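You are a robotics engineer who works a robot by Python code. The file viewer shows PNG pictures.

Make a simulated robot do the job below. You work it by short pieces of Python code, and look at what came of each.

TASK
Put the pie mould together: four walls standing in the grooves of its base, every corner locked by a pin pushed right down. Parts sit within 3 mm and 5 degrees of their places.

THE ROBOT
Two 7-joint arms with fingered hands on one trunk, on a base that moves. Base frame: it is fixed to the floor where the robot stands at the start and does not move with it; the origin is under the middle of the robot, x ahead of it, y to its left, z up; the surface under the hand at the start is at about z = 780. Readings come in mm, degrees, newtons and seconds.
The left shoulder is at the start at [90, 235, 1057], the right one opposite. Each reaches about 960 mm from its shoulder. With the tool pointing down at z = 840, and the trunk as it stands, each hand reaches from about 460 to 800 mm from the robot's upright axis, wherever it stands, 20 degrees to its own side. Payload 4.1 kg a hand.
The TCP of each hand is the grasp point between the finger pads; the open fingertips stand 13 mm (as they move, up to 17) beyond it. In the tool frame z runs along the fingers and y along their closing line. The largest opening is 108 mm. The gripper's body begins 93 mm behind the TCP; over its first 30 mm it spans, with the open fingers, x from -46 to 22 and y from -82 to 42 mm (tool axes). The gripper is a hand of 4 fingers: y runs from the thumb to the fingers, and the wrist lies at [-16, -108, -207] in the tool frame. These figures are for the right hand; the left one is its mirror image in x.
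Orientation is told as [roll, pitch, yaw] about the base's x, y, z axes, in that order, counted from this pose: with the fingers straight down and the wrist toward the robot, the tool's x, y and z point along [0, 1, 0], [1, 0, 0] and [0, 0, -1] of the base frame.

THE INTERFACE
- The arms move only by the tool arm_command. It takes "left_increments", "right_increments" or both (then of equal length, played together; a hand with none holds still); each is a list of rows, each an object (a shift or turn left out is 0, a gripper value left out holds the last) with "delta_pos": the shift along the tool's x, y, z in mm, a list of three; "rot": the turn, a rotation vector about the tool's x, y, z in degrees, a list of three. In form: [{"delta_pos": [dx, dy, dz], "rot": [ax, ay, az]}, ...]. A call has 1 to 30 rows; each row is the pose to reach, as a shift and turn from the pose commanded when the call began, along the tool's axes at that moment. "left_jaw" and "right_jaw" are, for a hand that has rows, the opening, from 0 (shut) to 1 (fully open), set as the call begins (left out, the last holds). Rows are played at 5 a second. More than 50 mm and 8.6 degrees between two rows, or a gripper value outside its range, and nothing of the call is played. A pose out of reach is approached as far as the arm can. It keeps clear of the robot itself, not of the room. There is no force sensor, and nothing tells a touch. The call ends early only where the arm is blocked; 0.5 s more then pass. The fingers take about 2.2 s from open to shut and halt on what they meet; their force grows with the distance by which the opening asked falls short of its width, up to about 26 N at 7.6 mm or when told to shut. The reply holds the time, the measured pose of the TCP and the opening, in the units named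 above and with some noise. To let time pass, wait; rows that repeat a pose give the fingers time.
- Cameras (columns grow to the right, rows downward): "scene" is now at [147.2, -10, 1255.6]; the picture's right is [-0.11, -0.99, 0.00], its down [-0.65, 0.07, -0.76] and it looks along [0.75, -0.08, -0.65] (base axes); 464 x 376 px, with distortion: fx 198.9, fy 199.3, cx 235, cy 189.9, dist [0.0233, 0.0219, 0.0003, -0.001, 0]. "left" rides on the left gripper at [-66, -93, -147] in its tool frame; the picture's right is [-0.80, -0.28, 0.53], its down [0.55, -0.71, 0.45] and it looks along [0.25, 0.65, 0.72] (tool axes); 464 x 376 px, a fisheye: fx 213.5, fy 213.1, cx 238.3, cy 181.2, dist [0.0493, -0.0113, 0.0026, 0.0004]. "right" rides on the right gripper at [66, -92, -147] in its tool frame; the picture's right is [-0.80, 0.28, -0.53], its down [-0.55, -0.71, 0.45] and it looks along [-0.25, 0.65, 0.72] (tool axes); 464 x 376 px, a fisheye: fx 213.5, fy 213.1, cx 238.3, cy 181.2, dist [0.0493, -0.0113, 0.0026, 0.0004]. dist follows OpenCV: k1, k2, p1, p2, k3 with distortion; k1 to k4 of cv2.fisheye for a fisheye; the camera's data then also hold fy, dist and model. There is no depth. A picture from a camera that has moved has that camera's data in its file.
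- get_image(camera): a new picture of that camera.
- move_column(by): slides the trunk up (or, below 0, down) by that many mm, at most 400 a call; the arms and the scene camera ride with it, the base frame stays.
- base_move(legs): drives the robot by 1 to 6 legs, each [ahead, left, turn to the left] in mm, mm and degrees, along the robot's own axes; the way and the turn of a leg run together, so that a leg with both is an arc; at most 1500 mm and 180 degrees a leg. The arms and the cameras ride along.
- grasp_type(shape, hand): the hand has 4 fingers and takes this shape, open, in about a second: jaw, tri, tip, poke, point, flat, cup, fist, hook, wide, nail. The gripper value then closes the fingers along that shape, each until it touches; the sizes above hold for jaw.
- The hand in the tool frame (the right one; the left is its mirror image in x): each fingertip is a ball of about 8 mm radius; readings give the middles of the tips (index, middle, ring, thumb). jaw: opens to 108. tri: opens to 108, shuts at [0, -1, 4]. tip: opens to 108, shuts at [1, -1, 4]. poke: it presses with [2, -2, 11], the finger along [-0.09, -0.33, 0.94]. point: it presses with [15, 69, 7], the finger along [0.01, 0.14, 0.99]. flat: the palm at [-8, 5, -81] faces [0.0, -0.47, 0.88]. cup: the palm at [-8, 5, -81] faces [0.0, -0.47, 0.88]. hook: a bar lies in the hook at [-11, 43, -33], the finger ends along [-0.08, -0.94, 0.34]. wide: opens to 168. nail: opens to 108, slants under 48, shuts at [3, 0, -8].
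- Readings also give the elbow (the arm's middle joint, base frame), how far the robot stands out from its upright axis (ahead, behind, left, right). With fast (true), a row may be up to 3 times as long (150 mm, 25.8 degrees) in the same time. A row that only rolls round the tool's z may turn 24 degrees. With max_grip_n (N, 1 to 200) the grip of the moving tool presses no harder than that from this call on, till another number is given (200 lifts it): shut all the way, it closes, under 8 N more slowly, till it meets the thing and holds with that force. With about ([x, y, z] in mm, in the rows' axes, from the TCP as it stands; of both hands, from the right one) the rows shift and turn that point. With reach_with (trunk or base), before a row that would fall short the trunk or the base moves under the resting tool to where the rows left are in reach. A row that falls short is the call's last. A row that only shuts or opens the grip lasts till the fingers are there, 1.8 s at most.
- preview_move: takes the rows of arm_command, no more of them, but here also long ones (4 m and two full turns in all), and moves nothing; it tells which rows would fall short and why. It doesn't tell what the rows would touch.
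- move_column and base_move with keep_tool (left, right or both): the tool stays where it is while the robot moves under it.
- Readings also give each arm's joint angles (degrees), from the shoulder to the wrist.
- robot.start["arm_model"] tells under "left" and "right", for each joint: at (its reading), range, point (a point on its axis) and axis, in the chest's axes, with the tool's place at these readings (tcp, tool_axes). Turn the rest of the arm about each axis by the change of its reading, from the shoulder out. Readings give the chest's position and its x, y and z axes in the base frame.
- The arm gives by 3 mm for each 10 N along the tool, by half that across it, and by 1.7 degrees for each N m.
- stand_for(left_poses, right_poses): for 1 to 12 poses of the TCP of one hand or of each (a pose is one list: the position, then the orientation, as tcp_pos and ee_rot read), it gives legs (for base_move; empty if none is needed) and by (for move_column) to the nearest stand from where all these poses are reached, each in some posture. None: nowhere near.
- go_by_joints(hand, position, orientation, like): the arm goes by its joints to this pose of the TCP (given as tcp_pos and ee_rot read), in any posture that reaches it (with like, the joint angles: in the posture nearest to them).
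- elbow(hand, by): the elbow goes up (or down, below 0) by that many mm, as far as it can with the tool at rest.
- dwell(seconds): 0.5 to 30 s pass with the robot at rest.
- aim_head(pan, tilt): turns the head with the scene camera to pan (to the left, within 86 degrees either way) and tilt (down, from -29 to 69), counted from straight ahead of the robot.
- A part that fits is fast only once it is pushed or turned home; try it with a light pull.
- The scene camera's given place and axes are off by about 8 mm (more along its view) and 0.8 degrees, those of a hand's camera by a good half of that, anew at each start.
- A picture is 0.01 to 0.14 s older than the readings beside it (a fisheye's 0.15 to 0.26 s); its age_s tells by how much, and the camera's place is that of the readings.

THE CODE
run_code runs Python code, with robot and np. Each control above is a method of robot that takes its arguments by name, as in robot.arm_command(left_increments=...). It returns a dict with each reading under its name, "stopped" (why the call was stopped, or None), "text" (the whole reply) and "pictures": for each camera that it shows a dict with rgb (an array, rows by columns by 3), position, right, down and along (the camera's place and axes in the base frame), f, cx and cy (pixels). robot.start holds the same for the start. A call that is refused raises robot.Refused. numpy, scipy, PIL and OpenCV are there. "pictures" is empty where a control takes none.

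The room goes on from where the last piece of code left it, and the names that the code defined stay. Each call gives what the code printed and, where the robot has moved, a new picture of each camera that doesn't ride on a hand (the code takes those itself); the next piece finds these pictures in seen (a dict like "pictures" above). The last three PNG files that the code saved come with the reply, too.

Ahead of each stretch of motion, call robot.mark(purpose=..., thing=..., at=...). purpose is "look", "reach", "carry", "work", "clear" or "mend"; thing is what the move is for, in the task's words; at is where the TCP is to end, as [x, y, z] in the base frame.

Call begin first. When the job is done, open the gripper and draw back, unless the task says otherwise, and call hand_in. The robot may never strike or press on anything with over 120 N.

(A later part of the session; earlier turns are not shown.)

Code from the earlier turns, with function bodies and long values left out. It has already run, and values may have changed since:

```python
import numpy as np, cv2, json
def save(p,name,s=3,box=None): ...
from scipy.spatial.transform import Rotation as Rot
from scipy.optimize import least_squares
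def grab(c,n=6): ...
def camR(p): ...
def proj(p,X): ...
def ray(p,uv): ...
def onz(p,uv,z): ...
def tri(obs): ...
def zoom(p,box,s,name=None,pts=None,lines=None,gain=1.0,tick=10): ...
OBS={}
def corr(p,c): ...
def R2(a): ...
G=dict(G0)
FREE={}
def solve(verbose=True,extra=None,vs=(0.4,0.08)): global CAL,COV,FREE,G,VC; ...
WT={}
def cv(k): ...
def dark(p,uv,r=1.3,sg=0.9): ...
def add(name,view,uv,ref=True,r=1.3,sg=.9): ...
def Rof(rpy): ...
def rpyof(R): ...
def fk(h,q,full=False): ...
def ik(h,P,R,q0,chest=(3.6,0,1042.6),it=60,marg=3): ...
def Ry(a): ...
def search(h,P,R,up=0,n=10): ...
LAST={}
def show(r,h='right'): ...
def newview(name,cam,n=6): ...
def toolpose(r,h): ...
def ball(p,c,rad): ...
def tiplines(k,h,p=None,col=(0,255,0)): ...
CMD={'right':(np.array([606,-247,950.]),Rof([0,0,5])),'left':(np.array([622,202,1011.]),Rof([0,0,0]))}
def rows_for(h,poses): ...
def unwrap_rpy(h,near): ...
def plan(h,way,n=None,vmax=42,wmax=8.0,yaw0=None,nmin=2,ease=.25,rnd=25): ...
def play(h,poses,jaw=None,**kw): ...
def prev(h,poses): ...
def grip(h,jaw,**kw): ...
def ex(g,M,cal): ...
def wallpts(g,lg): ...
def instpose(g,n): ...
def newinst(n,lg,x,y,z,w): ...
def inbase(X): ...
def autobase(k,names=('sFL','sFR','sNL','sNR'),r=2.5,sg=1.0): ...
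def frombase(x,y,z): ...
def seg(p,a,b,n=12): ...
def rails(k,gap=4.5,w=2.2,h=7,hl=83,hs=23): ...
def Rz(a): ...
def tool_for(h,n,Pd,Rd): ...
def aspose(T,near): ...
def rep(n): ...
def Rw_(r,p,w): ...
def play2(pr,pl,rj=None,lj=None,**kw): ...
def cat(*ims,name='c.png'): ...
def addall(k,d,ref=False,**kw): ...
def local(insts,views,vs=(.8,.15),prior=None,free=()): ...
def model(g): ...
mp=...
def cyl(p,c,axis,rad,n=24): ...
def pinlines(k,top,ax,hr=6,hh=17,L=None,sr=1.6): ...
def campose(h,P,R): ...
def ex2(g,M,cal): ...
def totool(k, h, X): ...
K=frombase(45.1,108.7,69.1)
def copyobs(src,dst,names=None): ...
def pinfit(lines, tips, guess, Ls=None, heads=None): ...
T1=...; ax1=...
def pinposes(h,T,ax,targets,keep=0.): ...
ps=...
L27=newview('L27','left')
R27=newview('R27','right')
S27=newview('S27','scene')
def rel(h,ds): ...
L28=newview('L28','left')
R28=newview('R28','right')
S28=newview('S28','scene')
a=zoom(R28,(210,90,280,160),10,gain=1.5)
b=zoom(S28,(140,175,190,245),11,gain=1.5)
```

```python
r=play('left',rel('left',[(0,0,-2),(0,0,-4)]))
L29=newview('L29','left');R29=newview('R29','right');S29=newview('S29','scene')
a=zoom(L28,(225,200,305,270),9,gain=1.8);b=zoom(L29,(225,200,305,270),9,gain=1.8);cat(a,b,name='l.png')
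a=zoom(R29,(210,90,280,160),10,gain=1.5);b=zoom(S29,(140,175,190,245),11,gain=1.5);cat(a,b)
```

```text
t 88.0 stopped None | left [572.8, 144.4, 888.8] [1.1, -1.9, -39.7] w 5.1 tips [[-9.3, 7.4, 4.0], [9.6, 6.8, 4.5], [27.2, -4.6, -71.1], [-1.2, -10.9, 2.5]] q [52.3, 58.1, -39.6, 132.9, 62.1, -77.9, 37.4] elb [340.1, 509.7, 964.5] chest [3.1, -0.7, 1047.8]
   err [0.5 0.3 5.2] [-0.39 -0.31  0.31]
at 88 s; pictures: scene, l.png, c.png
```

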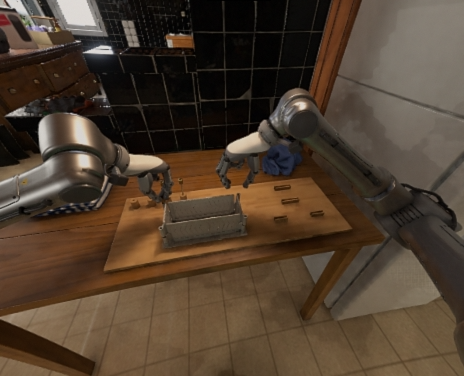

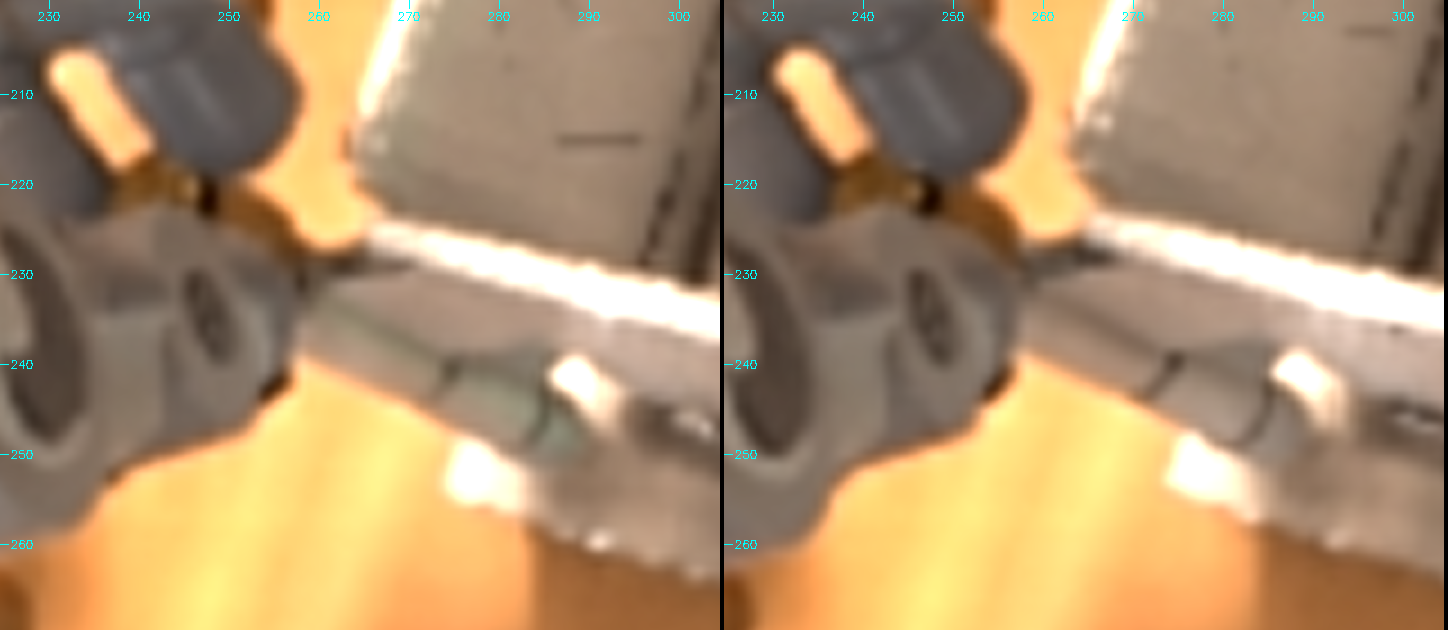

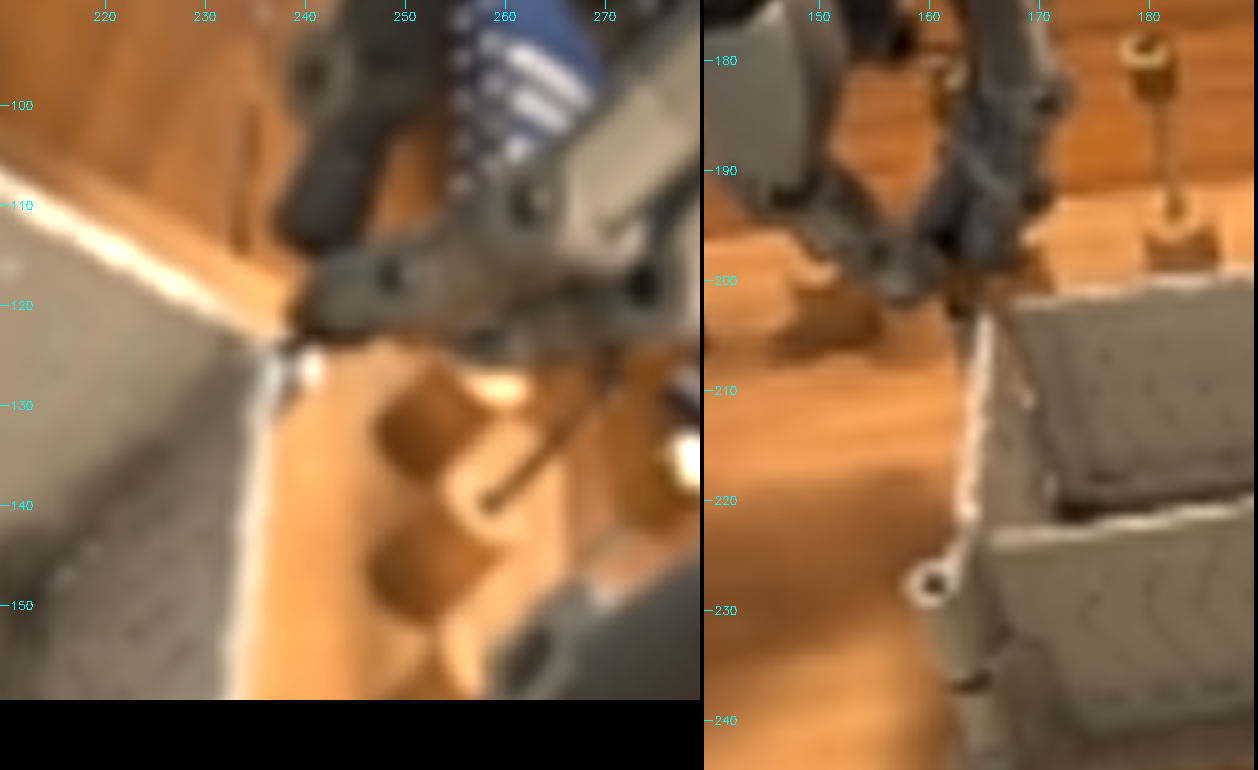

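```python
robot.mark(purpose='clear',thing='pin',at=[573,144,912])
r=play('left',rel('left',[(0,0,4.5),(0,0,5),(0,0,6)]),0.3)
robot.mark(purpose='reach',thing='second pin',at=[645.7,206,887.5])
P0=CMD['left'][0]
ps=plan('left',[[P0[0],P0[1],918,0,0,-42],[645.7,206,918,0,0,-70],[645.7,206,887.5,0,0,-70]],vmax=30,rnd=16);print(len(ps))
r=play('left',ps)
L30=newview('L30','left');R30=newview('R30','right');S30=newview('S30','scene');M=model(G)
ls=[]
for i in'234': ls+=pinlines('L30',FREE['p'+i],M['h'+i]-FREE['p'+i],hh=16)
zoom(L30,(200,60,420,290),5,'l.png',gain=1.2,tick=10,lines=ls,pts=mp('L30','SL','F','N'))
a=zoom(R30,(210,90,280,160),10,gain=1.5);b=zoom(S30,(140,175,190,245),11,gain=1.5);cat(a,b)
```

```text
t 89.1 stopped None | left [571.8, 144.7, 889.5] [0.9, -1.6, -39.8] w 27.7 tips [[-10.0, 20.2, 3.4], [9.8, 21.0, 2.9], [26.7, -6.9, -66.6], [1.3, -22.3, 3.0]] q [52.7, 58.1, -39.6, 132.8, 62.8, -78.2, 37.6] elb [340.0, 510.9, 970.1] chest [4.8, -0.5, 1046.3]
   err [-0.5  0.6 -0.1] [-0.35  0.05  0.21]
8
t 91.3 stopped None | left [645.2, 206.2, 887.7] [-0.2, 0.0, -69.7] w 31.3 tips [[-9.1, 24.1, 3.5], [9.4, 23.1, 3.8], [27.2, -7.2, -60.3], [2.3, -25.6, 2.6]] q [56.5, 57.8, -34.7, 105.9, 93.6, -76.4, -16.1] elb [355.1, 504.7, 987.1] chest [5.0, -0.4, 1046.4]
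   err [-0.5  0.2  0.2] [-0.07  0.19  0.3 ]
at 91 s; pictures: scene, l.png, c.png
```

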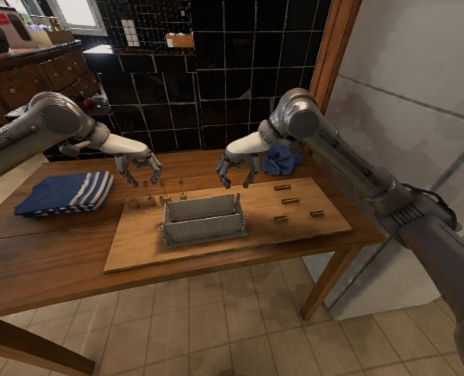

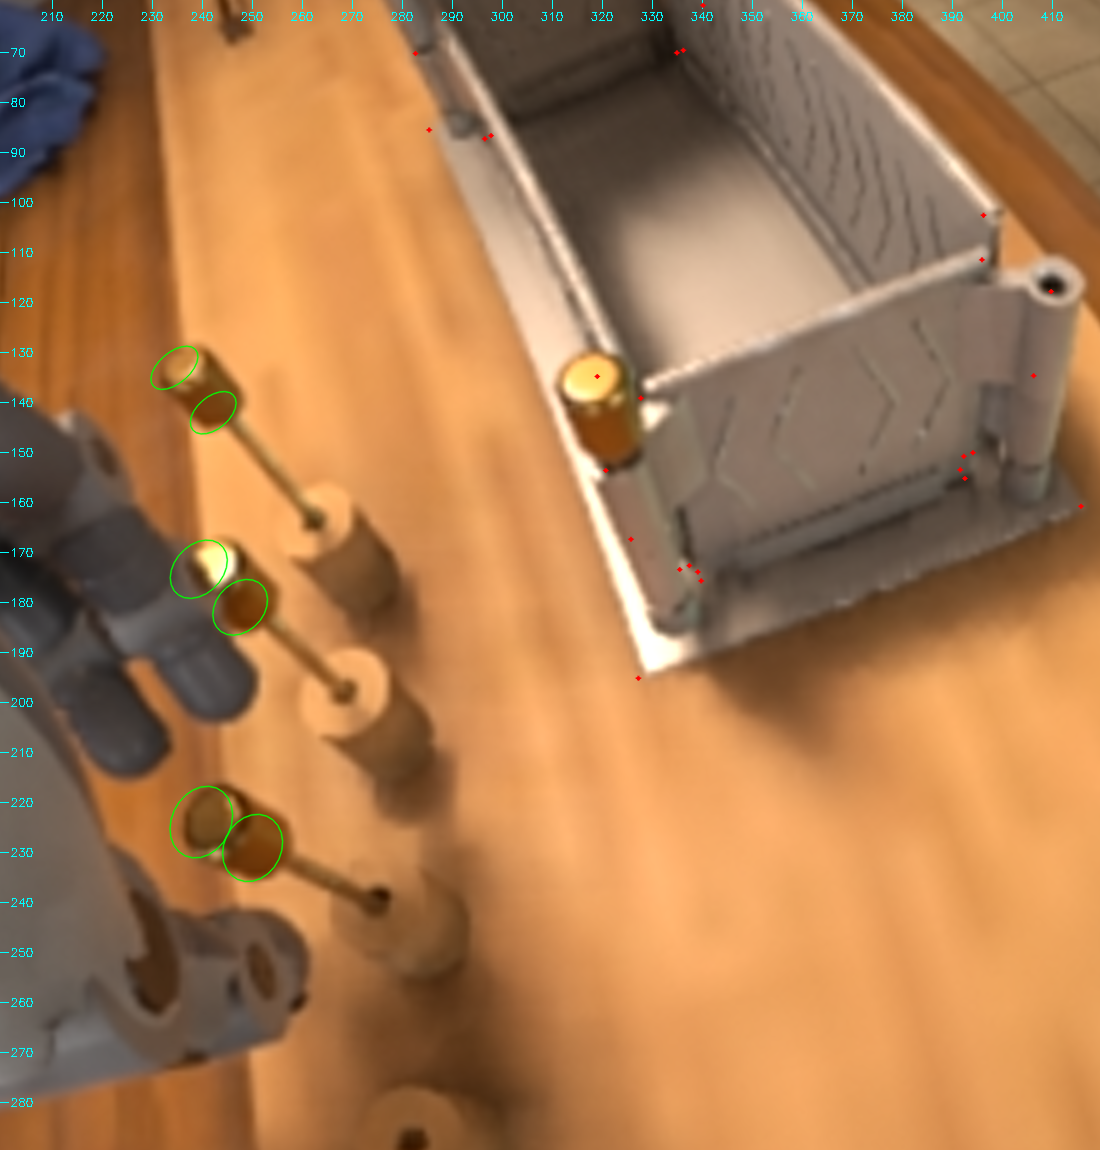

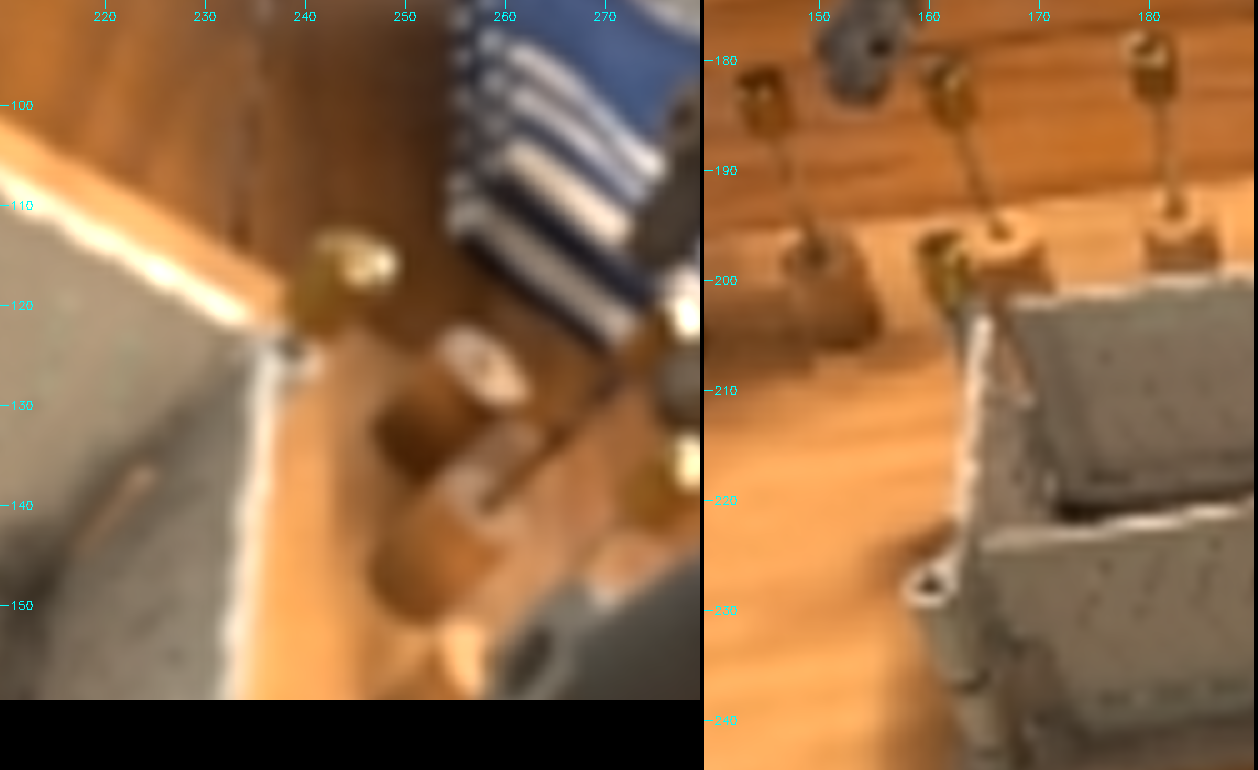

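```python
newinst('SL2',False,*frombase(0.3,97,.8),G['byaw']-90)
addall('L30',{'SL2.kR':(410,116),'SL2.tL':(328.3,137),'SL2.tR':(397.3,110),'N.tL':(398.7,101.7),'pFL':(329,194.7),'pNL':(417,160.3),'h2':(275.3,239.8),'h3':(268.3,197.6),'h4':(262.4,163.2),'h1':(282.3,287.6),'p3':(240.8,172.2),'p4':(235.4,132.4),'p2':(241.3,223),'q1':(317.8,135.2)})
copyobs('R24','R30',['SR.kL','SR.tL','SR.tR','pNR','pFR','N.tR','N.tL','h1','h2']);add('q1','R30',(245,115),0)
copyobs('S24','S30',['SR.kL','SR.kR','pNR','pNL','N.tL']);addall('S30',{'q1':(161,196.6),'SL2.kR':(160,227.6)})
def groove(n,x,y,w):
    def f(g,M):
        b=R2(-g['byaw'])@[g[n+'_x']-g['bx'],g[n+'_y']-g['by']];ax=0 if x else 1
        t=x*(g['sb']-g['e']) if x else y*(g['sa']-g['e'])
        return [(b[ax]-t)/.5,(g[n+'_z']-g['zp']-.7)/.4,g[n+'_r']/.2,(g[n+'_w']-g['byaw']-w)/.5]
    return f
local(['SL2'],['L30','R30','S30'],vs=(1.2,.15),prior=groove('SL2',0,1,-90),free=['q1'])
print('pin2 in tool',totool('L30','left',FREE['p2'])[0])
a=zoom(L30,(300,115,350,200),12,gain=1.2,lines=pinlines('L30',FREE['q1'],np.array([0,0,-1.]),hh=16));b=zoom(L30,(385,90,430,170),12,gain=1.2);cat(a,b)
```

```text
L30 [-1.96  0.51  0.5  -0.05 -0.05  0.08] {'h1': [-0.9, 0.6], 'h2': [-0.6, -0.3], 'p2': [1.0, 0.2], 'p3': [0.7, 0.3], 'p4': [0.9, -0.2], 'N.tL': [-0.6, 0.0], 'SL2.tR': [-1.0, -0.3]}
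R30 [ 0.48 -1.    0.94 -0.03  0.09  0.04] {'N.tR': [0.1, -0.8], 'N.tL': [-0.1, 1.2]}
S30 [-0.25  0.01 -0.05 -0.   -0.03 -0.01] {}
SL2 rpw [np.float64(0.1), np.float64(-2.4), np.float64(-85.1)] byaw 5.1 centre [ 1.05 97.05  0.58]
   kL [ 45.87 107.32  69.51]
   kR [-43.85 107.67  69.41]
   bottom L [35.14 96.92  0.62]
   bottom R [-33.05  97.18   0.54]
   sd [0.48 0.5  0.36 0.2  0.54 0.39]
q1 [571.8  145.42 891.34] base [ 43.43 107.13  92.31] sd [0.5  0.74 0.78]
pin2 in tool [-2.98  0.58 -1.87]
at 91 s; pictures: c.png
```

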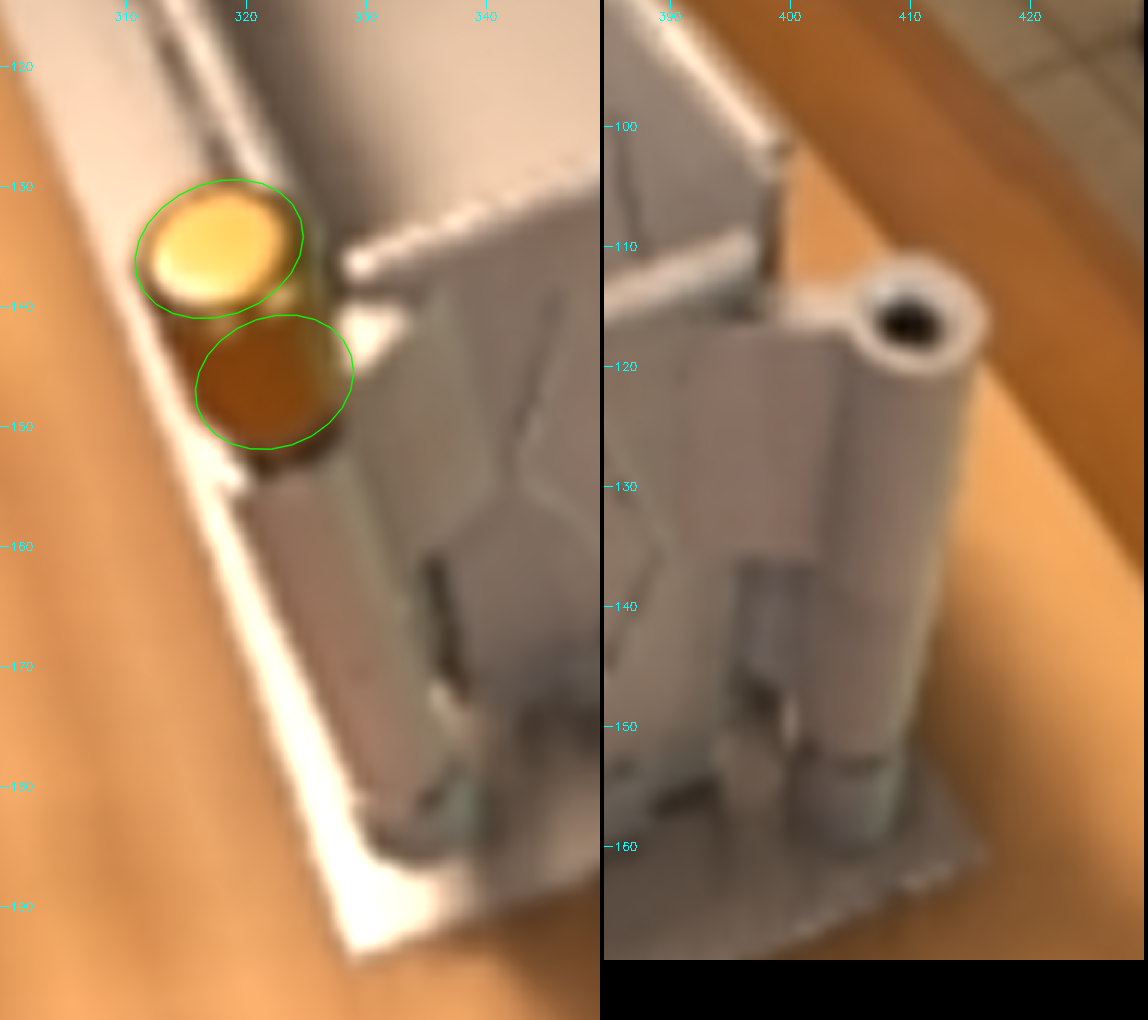

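```python
r=play('left',[CMD['left']]*6,0.0,max_grip_n=16)
P0=CMD['left'][0];K=frombase(-44.2,107.6,69.4);print(K)
robot.mark(purpose='carry',thing='second pin',at=[485,135,890])
ps=plan('left',[[P0[0],P0[1],945,0,0,-70],[560,185,972,0,0,-70],[K[0]+3,K[1]+1.2,969,0,0,-70]],vmax=28,rnd=18,ease=.3);print(len(ps),[p[0].round() for p in ps[:5]])
r=prev('left',ps)
if r['text'].startswith('every row'):
    r=play('left',ps)
    L31=newview('L31','left');R31=newview('R31','right');S31=newview('S31','scene')
    zoom(L31,(215,150,345,275),9,'l.png',gain=1.3,pts=mp('L31','SL2','F','N'))
    a=zoom(R31,(175,45,235,120),11,gain=1.5);b=zoom(S31,(140,185,180,240),15,gain=1.5);cat(a,b)
```

```text
t 94.2 stopped None | left [645.2, 207.6, 887.6] [-0.2, 0.0, -69.7] w 2.2 tips [[-11.2, 12.5, 5.0], [10.0, 4.2, 2.0], [27.8, -4.2, -70.7], [-0.5, -6.8, 2.0]] q [56.5, 57.8, -34.7, 105.8, 93.6, -76.4, -16.2] elb [355.1, 504.7, 987.1] chest [5.0, -0.2, 1046.3]
   err [-0.5  1.6  0.1] [-0.07  0.19  0.3 ]
[484.48 138.03 868.42]
13 [array([646., 206., 891.]), array([646., 206., 901.]), array([646., 206., 917.]), array([643., 205., 939.]), array([626., 201., 951.])]
every row is in reach
left fingertips at the last pose, as now bent (base frame): [[482.0, 125.0, 964.0], [499.0, 139.0, 967.0], [512.0, 153.0, 1040.0], [485.0, 146.0, 967.0]]
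t 97.2 stopped None | left [487.6, 141.0, 970.5] [0.1, -0.1, -70.1] w 2.8 tips [[-10.2, 11.8, 5.0], [9.9, 4.7, 2.7], [26.4, -7.0, -65.1], [-0.6, -5.1, 2.4]] q [59.6, 65.0, -28.4, 136.1, 97.9, -77.1, 12.6] elb [331.3, 532.4, 1031.4] chest [4.6, -0.3, 1046.4]
   err [0.1 1.8 1.5] [-0.06 -0.13 -0.1 ]
at 97 s; pictures: scene, l.png, c.png
```

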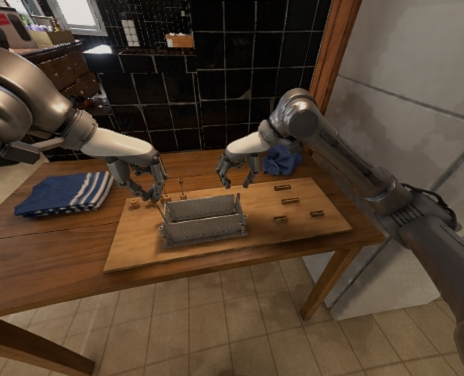

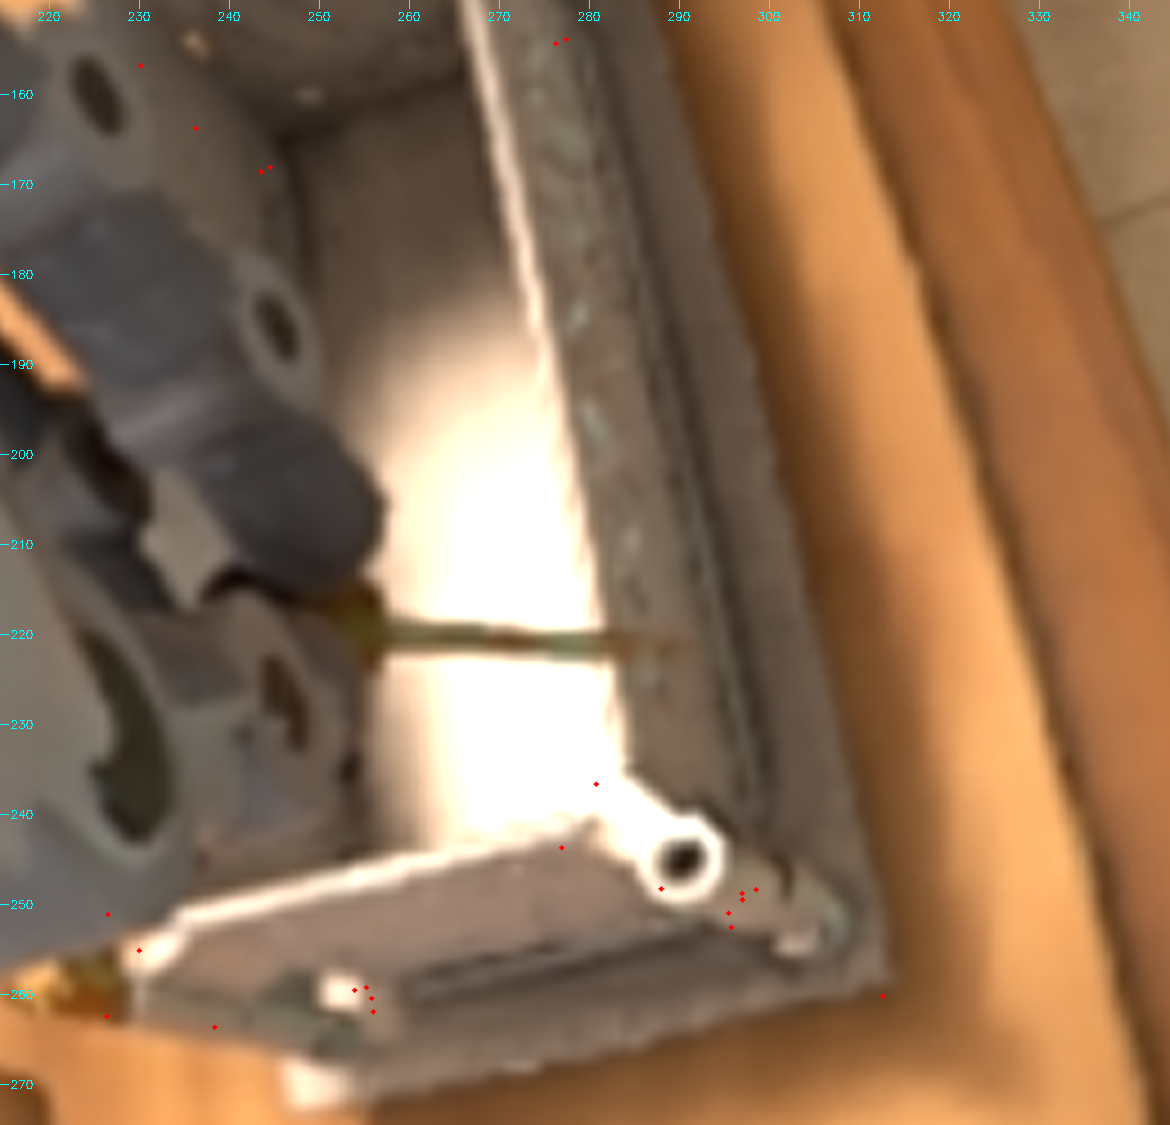

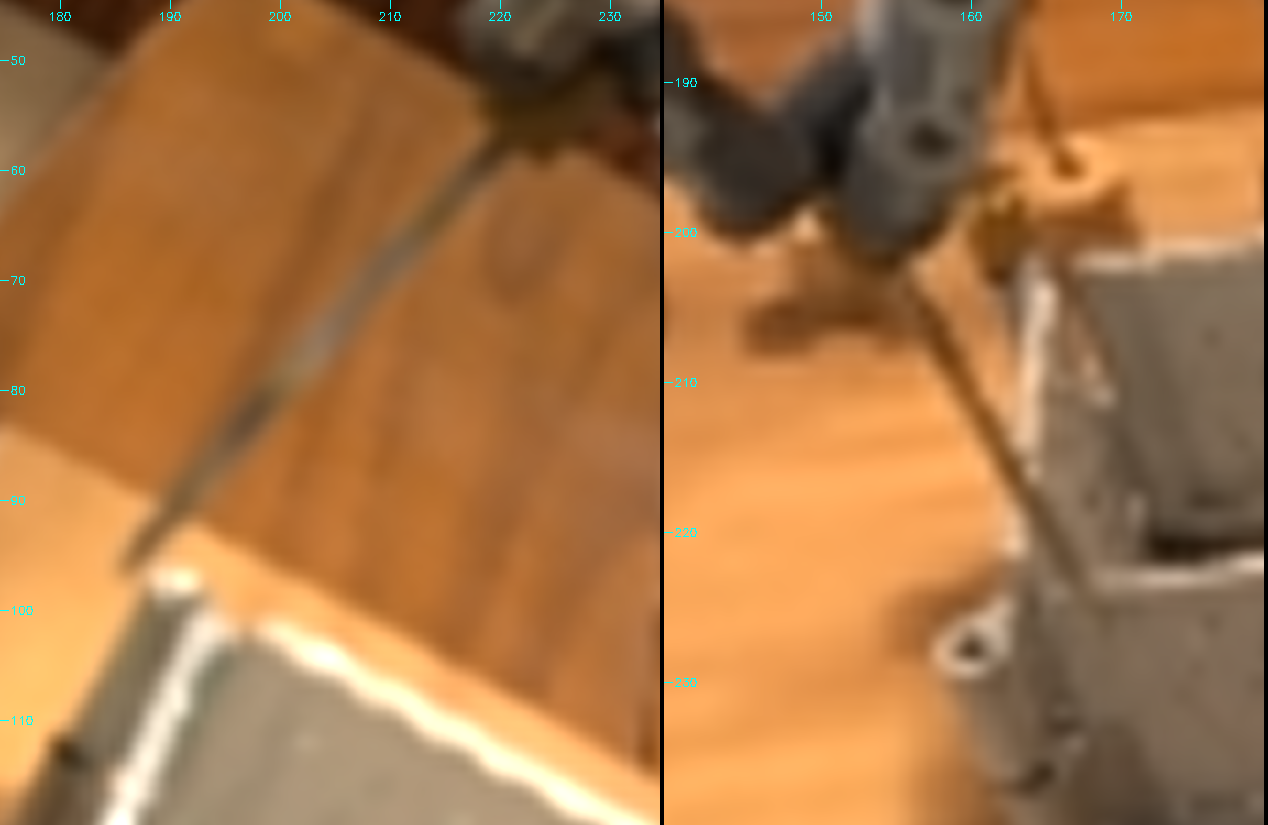

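```python
addall('L31',{'SL2.kR':(290.4,245.1),'pNL':(314,258.4),'pFL':(246.6,273),'q1':(218.6,258.4)});WT['q1']=1.
copyobs('R30','R31',['SR.kL','SR.tL','SR.tR','pNR','pFR','N.tR','h1','h2','q1']);add('SL2.kR','R31',(190.2,98),0)
copyobs('S30','S31',['SR.kL','SR.kR','pNR','pNL','SL2.kR'])
zoom(L31,(150,90,345,290),6,'l.png',gain=1.3)
local([],['L31','R31','S31'],vs=(1.5,.15))
T2,ax2=pinfit({'L31':[(259,219.9),(270,220.4),(280,221.1),(289,221.4)],'R31':[(219.5,58.8),(210,68.5),(203,76.7),(195,85.2),(188,93.3)],'S31':[(157,205.5),(160,210.6),(164,217.5),(167,222.8)]},
  {'R31':((185.6,96.6),.6),'S31':((168.2,224.8),.8),'L31':((291.6,221.5),1.)},K+[0,0,10],heads={'R31':((222.3,55.6),.8)})
print('in tool: tip',totool('L31','left',T2)[0],'head top',totool('L31','left',T2+ax2*91.5)[0])
```

```text
L31 [-2.06  3.42  0.83 -0.05 -0.01  0.02] {'pFL': [0.9, -0.1], 'q1': [0.7, -1.6]}
R31 [ 0.4  -0.93  1.21 -0.07  0.14  0.13] {'N.tR': [-0.0, -0.8], 'SL2.kR': [0.9, 0.6]}
S31 [-0.33 -0.03 -0.01  0.01 -0.02  0.  ] {}
res [-0.1 -0.5  0.2 -0.2 -0.4  0.4 -0.8  0.1  0.   0.7  0.4  0.2  0.1 -0.3 -0.4  0.6  1.1 -1.1  0.   0.1  0.1  0.3]
tip [476.87 113.3  882.2 ] base [-53.99  83.66  83.18] sd [0.34 0.34 0.79] lean of top (base x,y deg) [11.1  12.61] [0.43 0.42] shaft 78.6 1.4
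in tool: tip [-23.58  23.7   87.21] head top [-1.09  8.85 -0.23]
at 97 s; pictures: l.png
```

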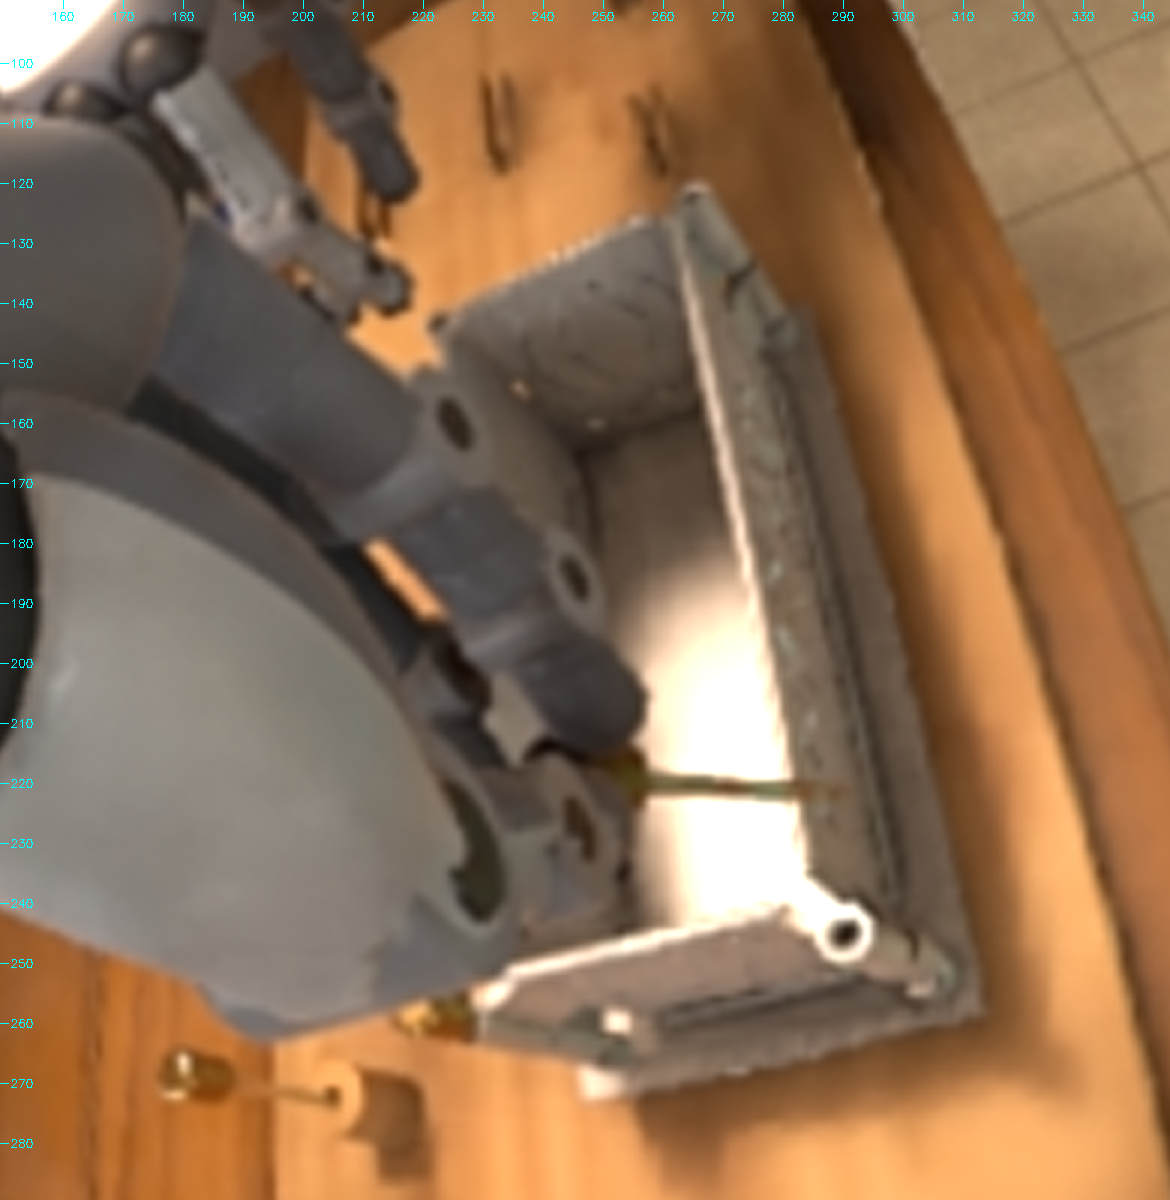

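```python
Tt=pinposes('left',T2,ax2,[(-44.2,107.6,79)])[0];w=aspose(Tt,-70);print(w)
ps=plan('left',[w],n=6,ease=.4)
r=prev('left',ps+[(ps[-1][0]-[0,0,40],ps[-1][1]),(ps[-1][0]-[0,0,82],ps[-1][1])])
if r['text'].startswith('every row'):
    r=play('left',ps)
    L32=newview('L32','left');R32=newview('R32','right');S32=newview('S32','scene')
    zoom(L32,(195,110,335,275),7,'l.png',gain=1.3,pts=mp('L32','SL2','F','N'))
    a=zoom(R32,(175,45,235,120),11,gain=1.5);b=zoom(S32,(140,185,180,240),15,gain=1.5);cat(a,b)
```

```text
[479.57 142.78 968.98  14.09   9.25 -68.85]
every row is in reach
left fingertips at the last pose, as now bent (base frame): [[476.0, 131.0, 878.0], [492.0, 142.0, 885.0], [492.0, 142.0, 956.0], [477.0, 148.0, 885.0]]
t 98.8 stopped None | left [480.3, 143.5, 969.1] [14.1, 9.2, -69.0] w 3.2 tips [[-10.2, 11.8, 5.0], [9.9, 4.7, 2.7], [26.4, -7.0, -65.1], [-0.6, -5.1, 2.4]] q [67.4, 63.4, -35.9, 143.4, 87.1, -86.3, 18.1] elb [356.6, 514.7, 1059.5] chest [4.6, -0.5, 1046.3]
   err [0.7 0.7 0.1] [-0.04 -0.03 -0.15]
at 99 s; pictures: scene, l.png, c.png
```

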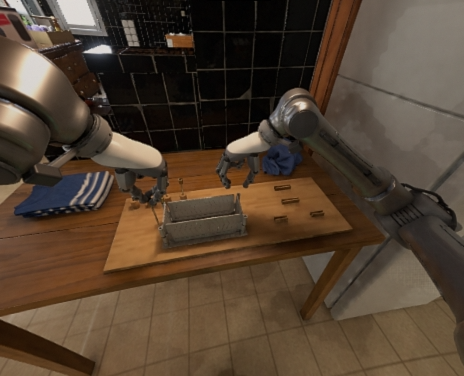

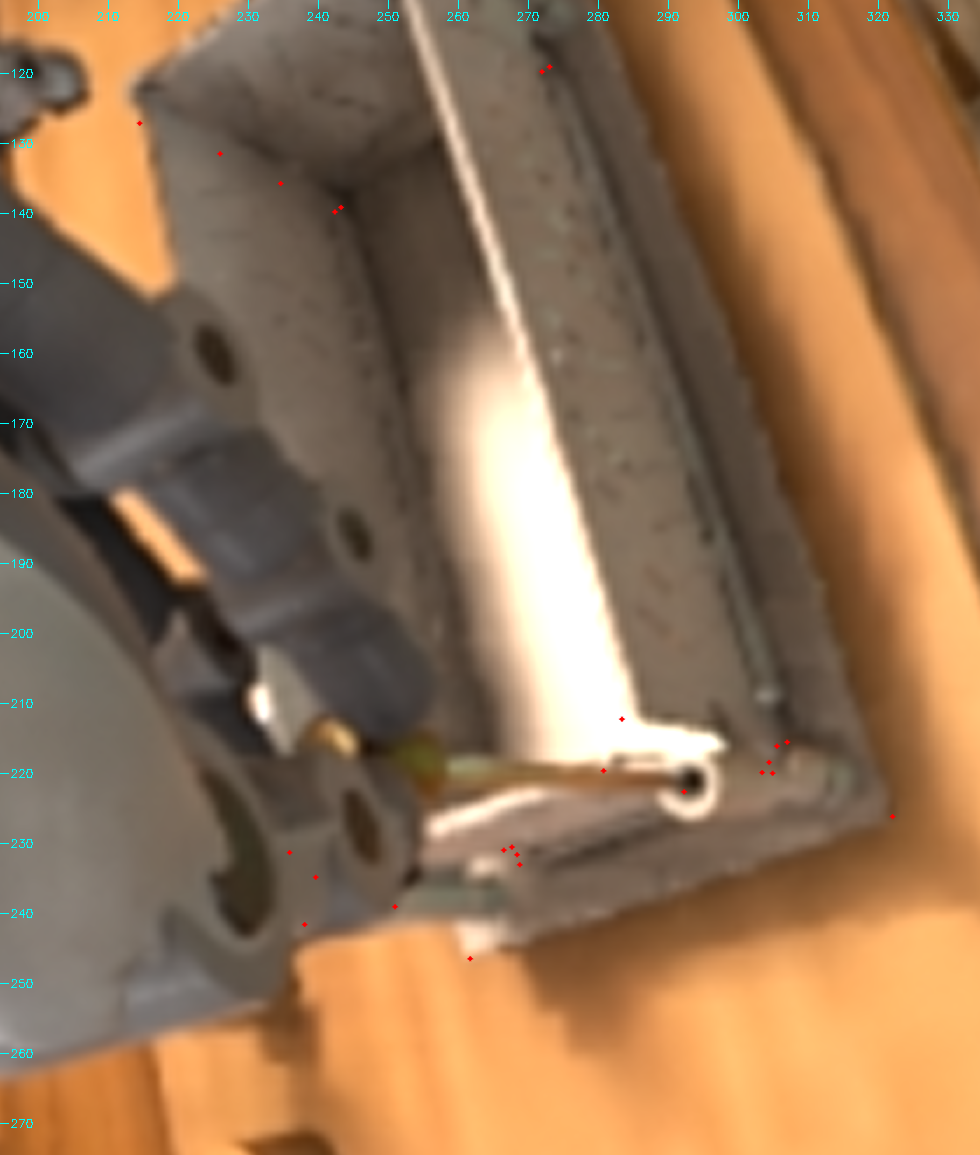

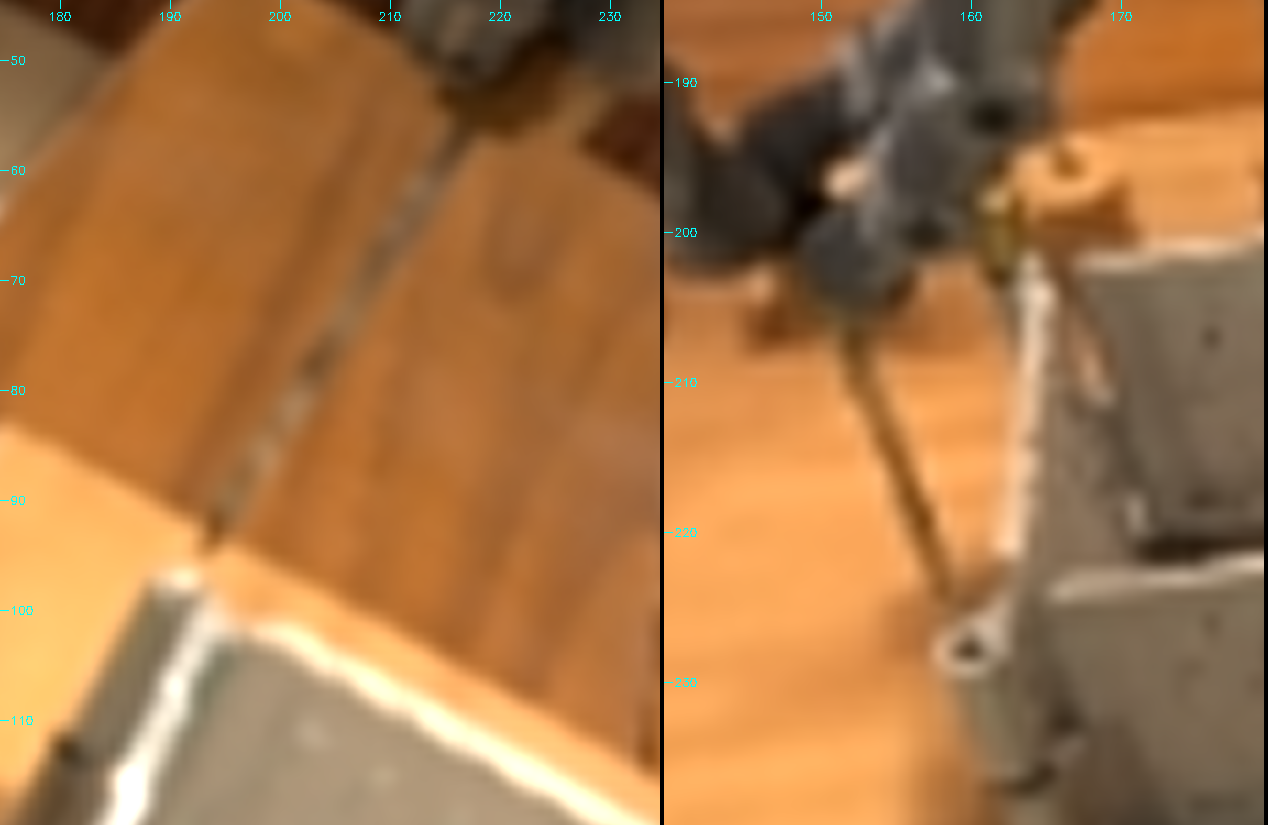

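```python
addall('L32',{'SL2.kR':(293,221),'pNL':(322,225.4),'pFL':(260.6,246.3)})
copyobs('R31','R32');copyobs('S31','S32')
local([],['L32','R32','S32'],vs=(1.5,.15))
T2,ax2=pinfit({'L32':[(260,219.4),(270,220),(280,220.4),(288,220.7)],'R32':[(216.5,57.5),(210.5,66.5),(203,77.8),(198,86.5),(194.5,92.6)],'S32':[(152.3,208),(154.3,213.5),(156.6,219.5),(158,223)]},
  {'R32':((193.3,95),.6),'S32':((158.5,224.7),.8),'L32':((291.4,221),1.5)},K+[0,0,10],heads={'R32':((218.8,54.3),.8)})
print('in tool: tip',totool('L32','left',T2)[0])
```

```text
L32 [-0.64  1.7   0.42 -0.01  0.04 -0.02] {'pFL': [1.3, -0.7]}
R32 [ 0.34 -1.04  1.24 -0.07  0.14  0.14] {'N.tR': [-0.0, -0.8], 'SL2.kR': [0.9, 0.6]}
S32 [-0.4  -0.07 -0.04  0.01 -0.03  0.  ] {}
res [-0.4 -0.1 -0.3 -0.4 -0.6 -0.2  0.8 -0.2 -0.7  0.7  0.9  0.8  0.5 -0.5 -0.5  0.8  1.1 -1.  -0.1 -0.3 -0.2  0.3]
tip [484.34 138.01 876.52] base [-44.34 107.6   77.49] sd [0.33 0.3  0.99] lean of top (base x,y deg) [0.33 0.39] [0.42 0.42] shaft 77.6 1.5
in tool: tip [-21.64  22.13  87.27]
at 99 s; pictures: none, as the robot has not moved
```

```python
robot.mark(purpose='work',thing='second pin',at=[480,141,892])
ps=pinposes('left',T2,ax2,[(-44.2,107.6,74),(-44.2,107.6,68),(-44.3,107.3,61),(-44.8,106.2,53),(-45.4,105,45),(-45.6,104.6,38),(-45.5,104.6,30)],keep=1.)
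r=play('left',ps)
L33=newview('L33','left');R33=newview('R33','right');S33=newview('S33','scene')
zoom(L33,(215,180,335,260),9,'l.png',gain=1.3)
a=zoom(R33,(165,60,225,135),11,gain=1.5);b=zoom(S33,(140,195,180,250),15,gain=1.5);cat(a,b)
```

```text
t 100.9 stopped None | left [481.7, 141.2, 921.9] [13.9, 9.2, -68.5] w 3.3 tips [[-10.2, 11.8, 5.0], [9.9, 4.7, 2.7], [26.4, -7.0, -65.1], [-0.6, -5.1, 2.4]] q [48.9, 37.3, -17.4, 144.4, 74.3, -114.8, 12.6] elb [378.0, 415.2, 880.9] chest [4.9, 0.0, 1044.4]
   err [3.  1.5 0.4] [-0.11  0.15  0.38]
at 101 s; pictures: scene, l.png, c.png
```

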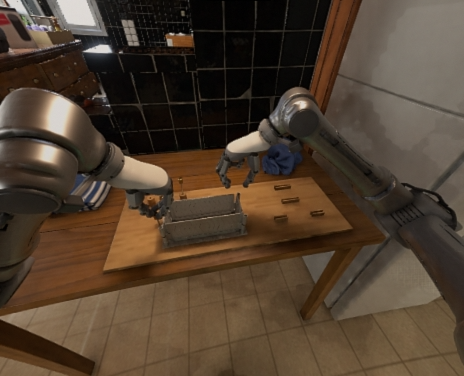

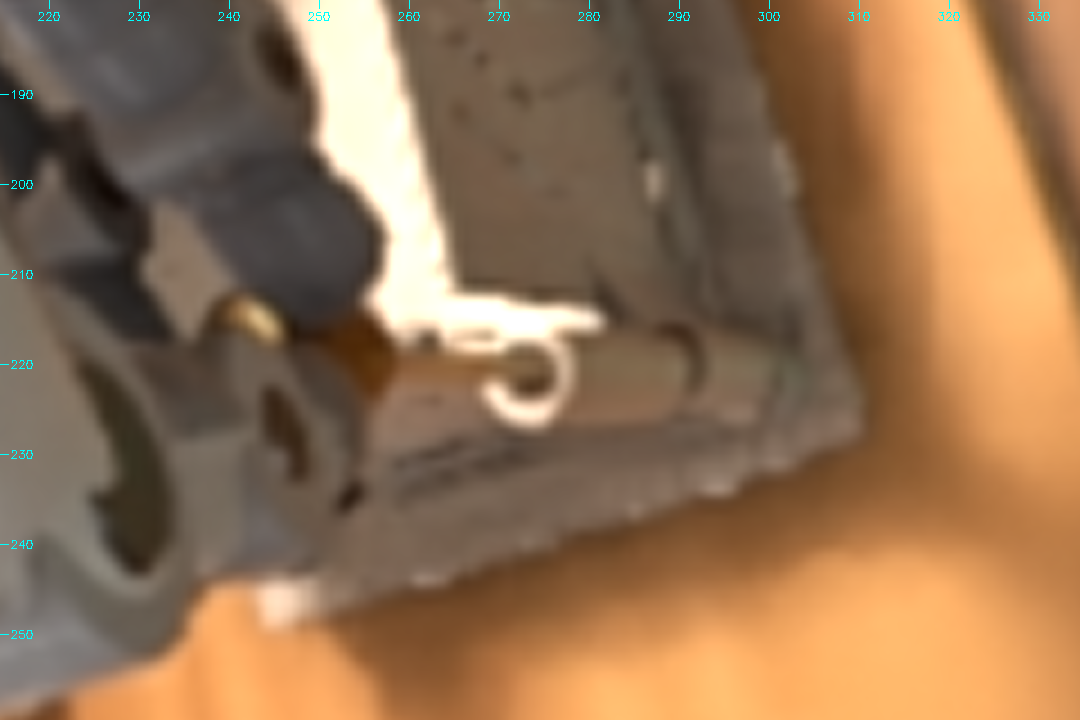

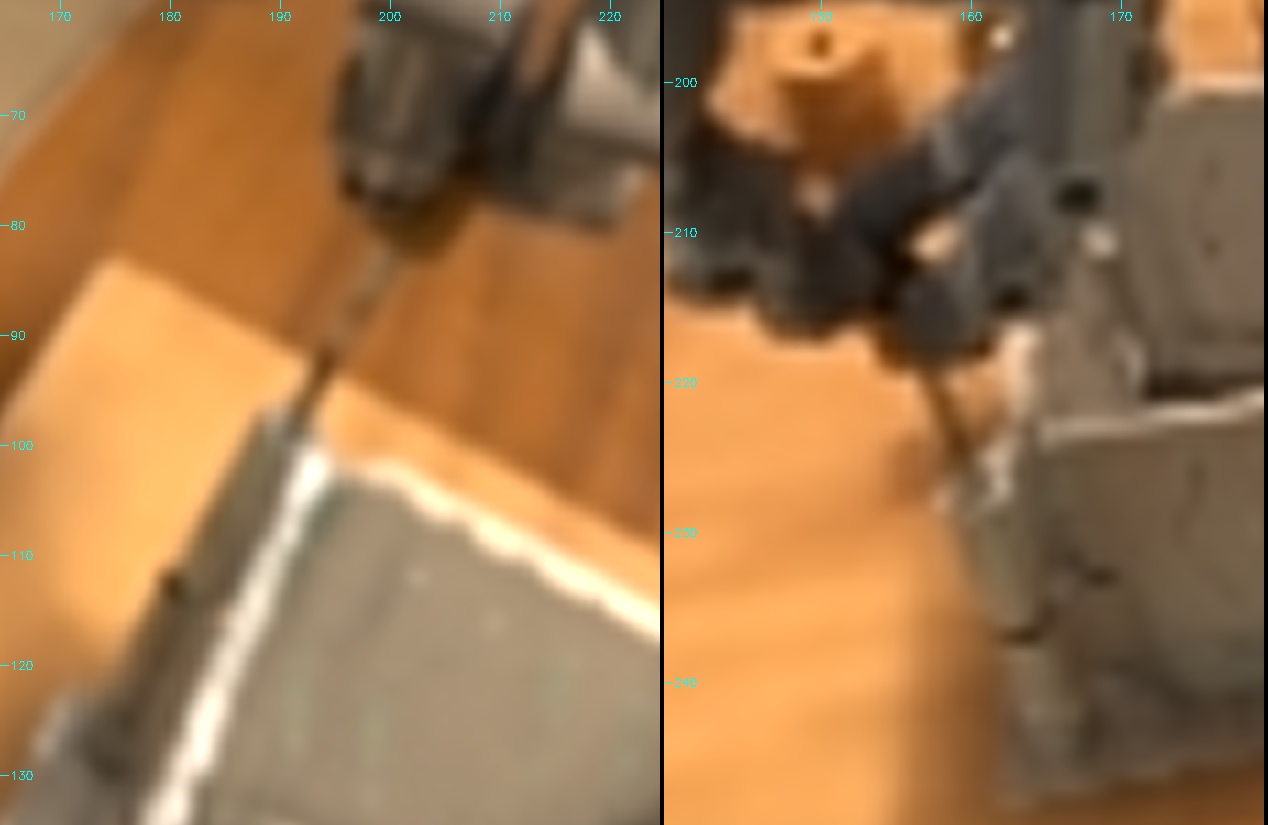

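```python
P0,R0_=CMD['left'];A=frombase(-45.3,104.6,0);A[2]=P0[2]
def about(a,dz,d=(0,0)): 
    D=Rz(a);return (A+D@(P0-A)+[d[0],d[1],dz],D@R0_)
ch=LAST['chest position']
for a in(0,-15,-25,-35):
    for dz in(0,-32):
        T=about(a,dz);q=LAST['left_joint angles']
        q,ep,er,el=ik('left',T[0],T[1],q,ch,it=8,marg=0);print(a,dz,q.round(0),round(ep,1),round(er,1),el.round(0))
ps=[about(-a,0) for a in(4,11,18,25,30)]
prev('left',ps+[about(-30,-16),about(-30,-34)])
s=cv('S33');print('table edge',onz(s,(0,315),780),onz(s,(100,293),780),'towel',onz(s,(14,213),785),onz(s,(95,208),785))
```

```text
0 0 [ 54.  51. -28. 144.  77. -98.  16.] 2.7 0.5 [369. 479. 952.]
0 -32 [ 49.  49. -30. 144.  71. -98.  14.] 6.4 1.2 [357. 477. 921.]
-15 0 [ 52.  50. -23. 142.  85. -97.  -1.] 0.0 0.0 [363. 479. 939.]
-15 -32 [ 47.  49. -25. 143.  79. -96.  -3.] 0.0 0.0 [351. 478. 911.]
-25 0 [ 51.  49. -21. 139.  90. -97. -12.] 0.0 0.0 [363. 477. 934.]
-25 -32 [ 46.  48. -23. 140.  85. -96. -14.] 0.0 0.0 [350. 477. 907.]
-35 0 [ 51.  49. -19. 137.  95. -97. -22.] 0.1 0.0 [364. 475. 931.]
-35 -32 [ 46.  47. -21. 138.  91. -97. -25.] 0.1 0.0 [351. 474. 906.]
every row is in reach
left fingertips at the last pose, as now bent (base frame): [[472.0, 134.0, 878.0], [492.0, 136.0, 886.0], [492.0, 135.0, 957.0], [482.0, 147.0, 885.0]]
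table edge [368.55 439.09 780.  ] [382.35 267.43 780.  ] towel [659.83 606.7  785.  ] [656.98 387.15 785.  ]
at 101 s; pictures: scene
```

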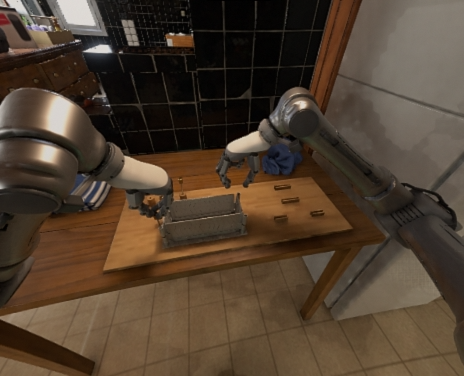

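```python
r=play('left',[about(-a,dz) for a,dz in((4,0),(11,-1),(18,-2),(23,-3),(25,-4))])
if r['left_elbow'][2]<950:
    r=robot.elbow(hand='left',by=float(975-r['left_elbow'][2]));show(r,'left');print(np.array(r['left_tcp_pos'])-CMD['left'][0])
L34=newview('L34','left');R34=newview('R34','right');S34=newview('S34','scene')
zoom(L34,(215,180,335,260),9,'l.png',gain=1.3)
a=zoom(R34,(165,60,225,135),11,gain=1.5);b=zoom(S34,(140,195,180,250),15,gain=1.5);cat(a,b)
```

```text
t 102.5 stopped None | left [481.8, 142.5, 916.5] [14.0, 9.4, -93.7] w 3.3 tips [[-10.2, 11.8, 5.0], [9.9, 4.7, 2.7], [26.4, -7.0, -65.1], [-0.6, -5.1, 2.4]] q [50.8, 50.1, -21.6, 140.1, 89.6, -95.9, -11.7] elb [358.5, 479.7, 935.3] chest [3.8, -1.1, 1046.5]
   err [ 0.6  1.2 -1. ] [0.16 0.07 0.17]
t 103.3 stopped None | left [481.9, 142.5, 916.6] [14.0, 9.4, -93.5] w 3.3 tips [[-10.2, 11.8, 5.0], [9.9, 4.7, 2.7], [26.4, -7.0, -65.1], [-0.6, -5.1, 2.4]] q [53.7, 55.6, -26.7, 140.2, 90.8, -89.1, -11.6] elb [352.5, 503.5, 968.0] chest [3.8, -1.1, 1046.4]
[ 0.75  1.16 -0.88]
at 103 s; pictures: scene, l.png, c.png
```

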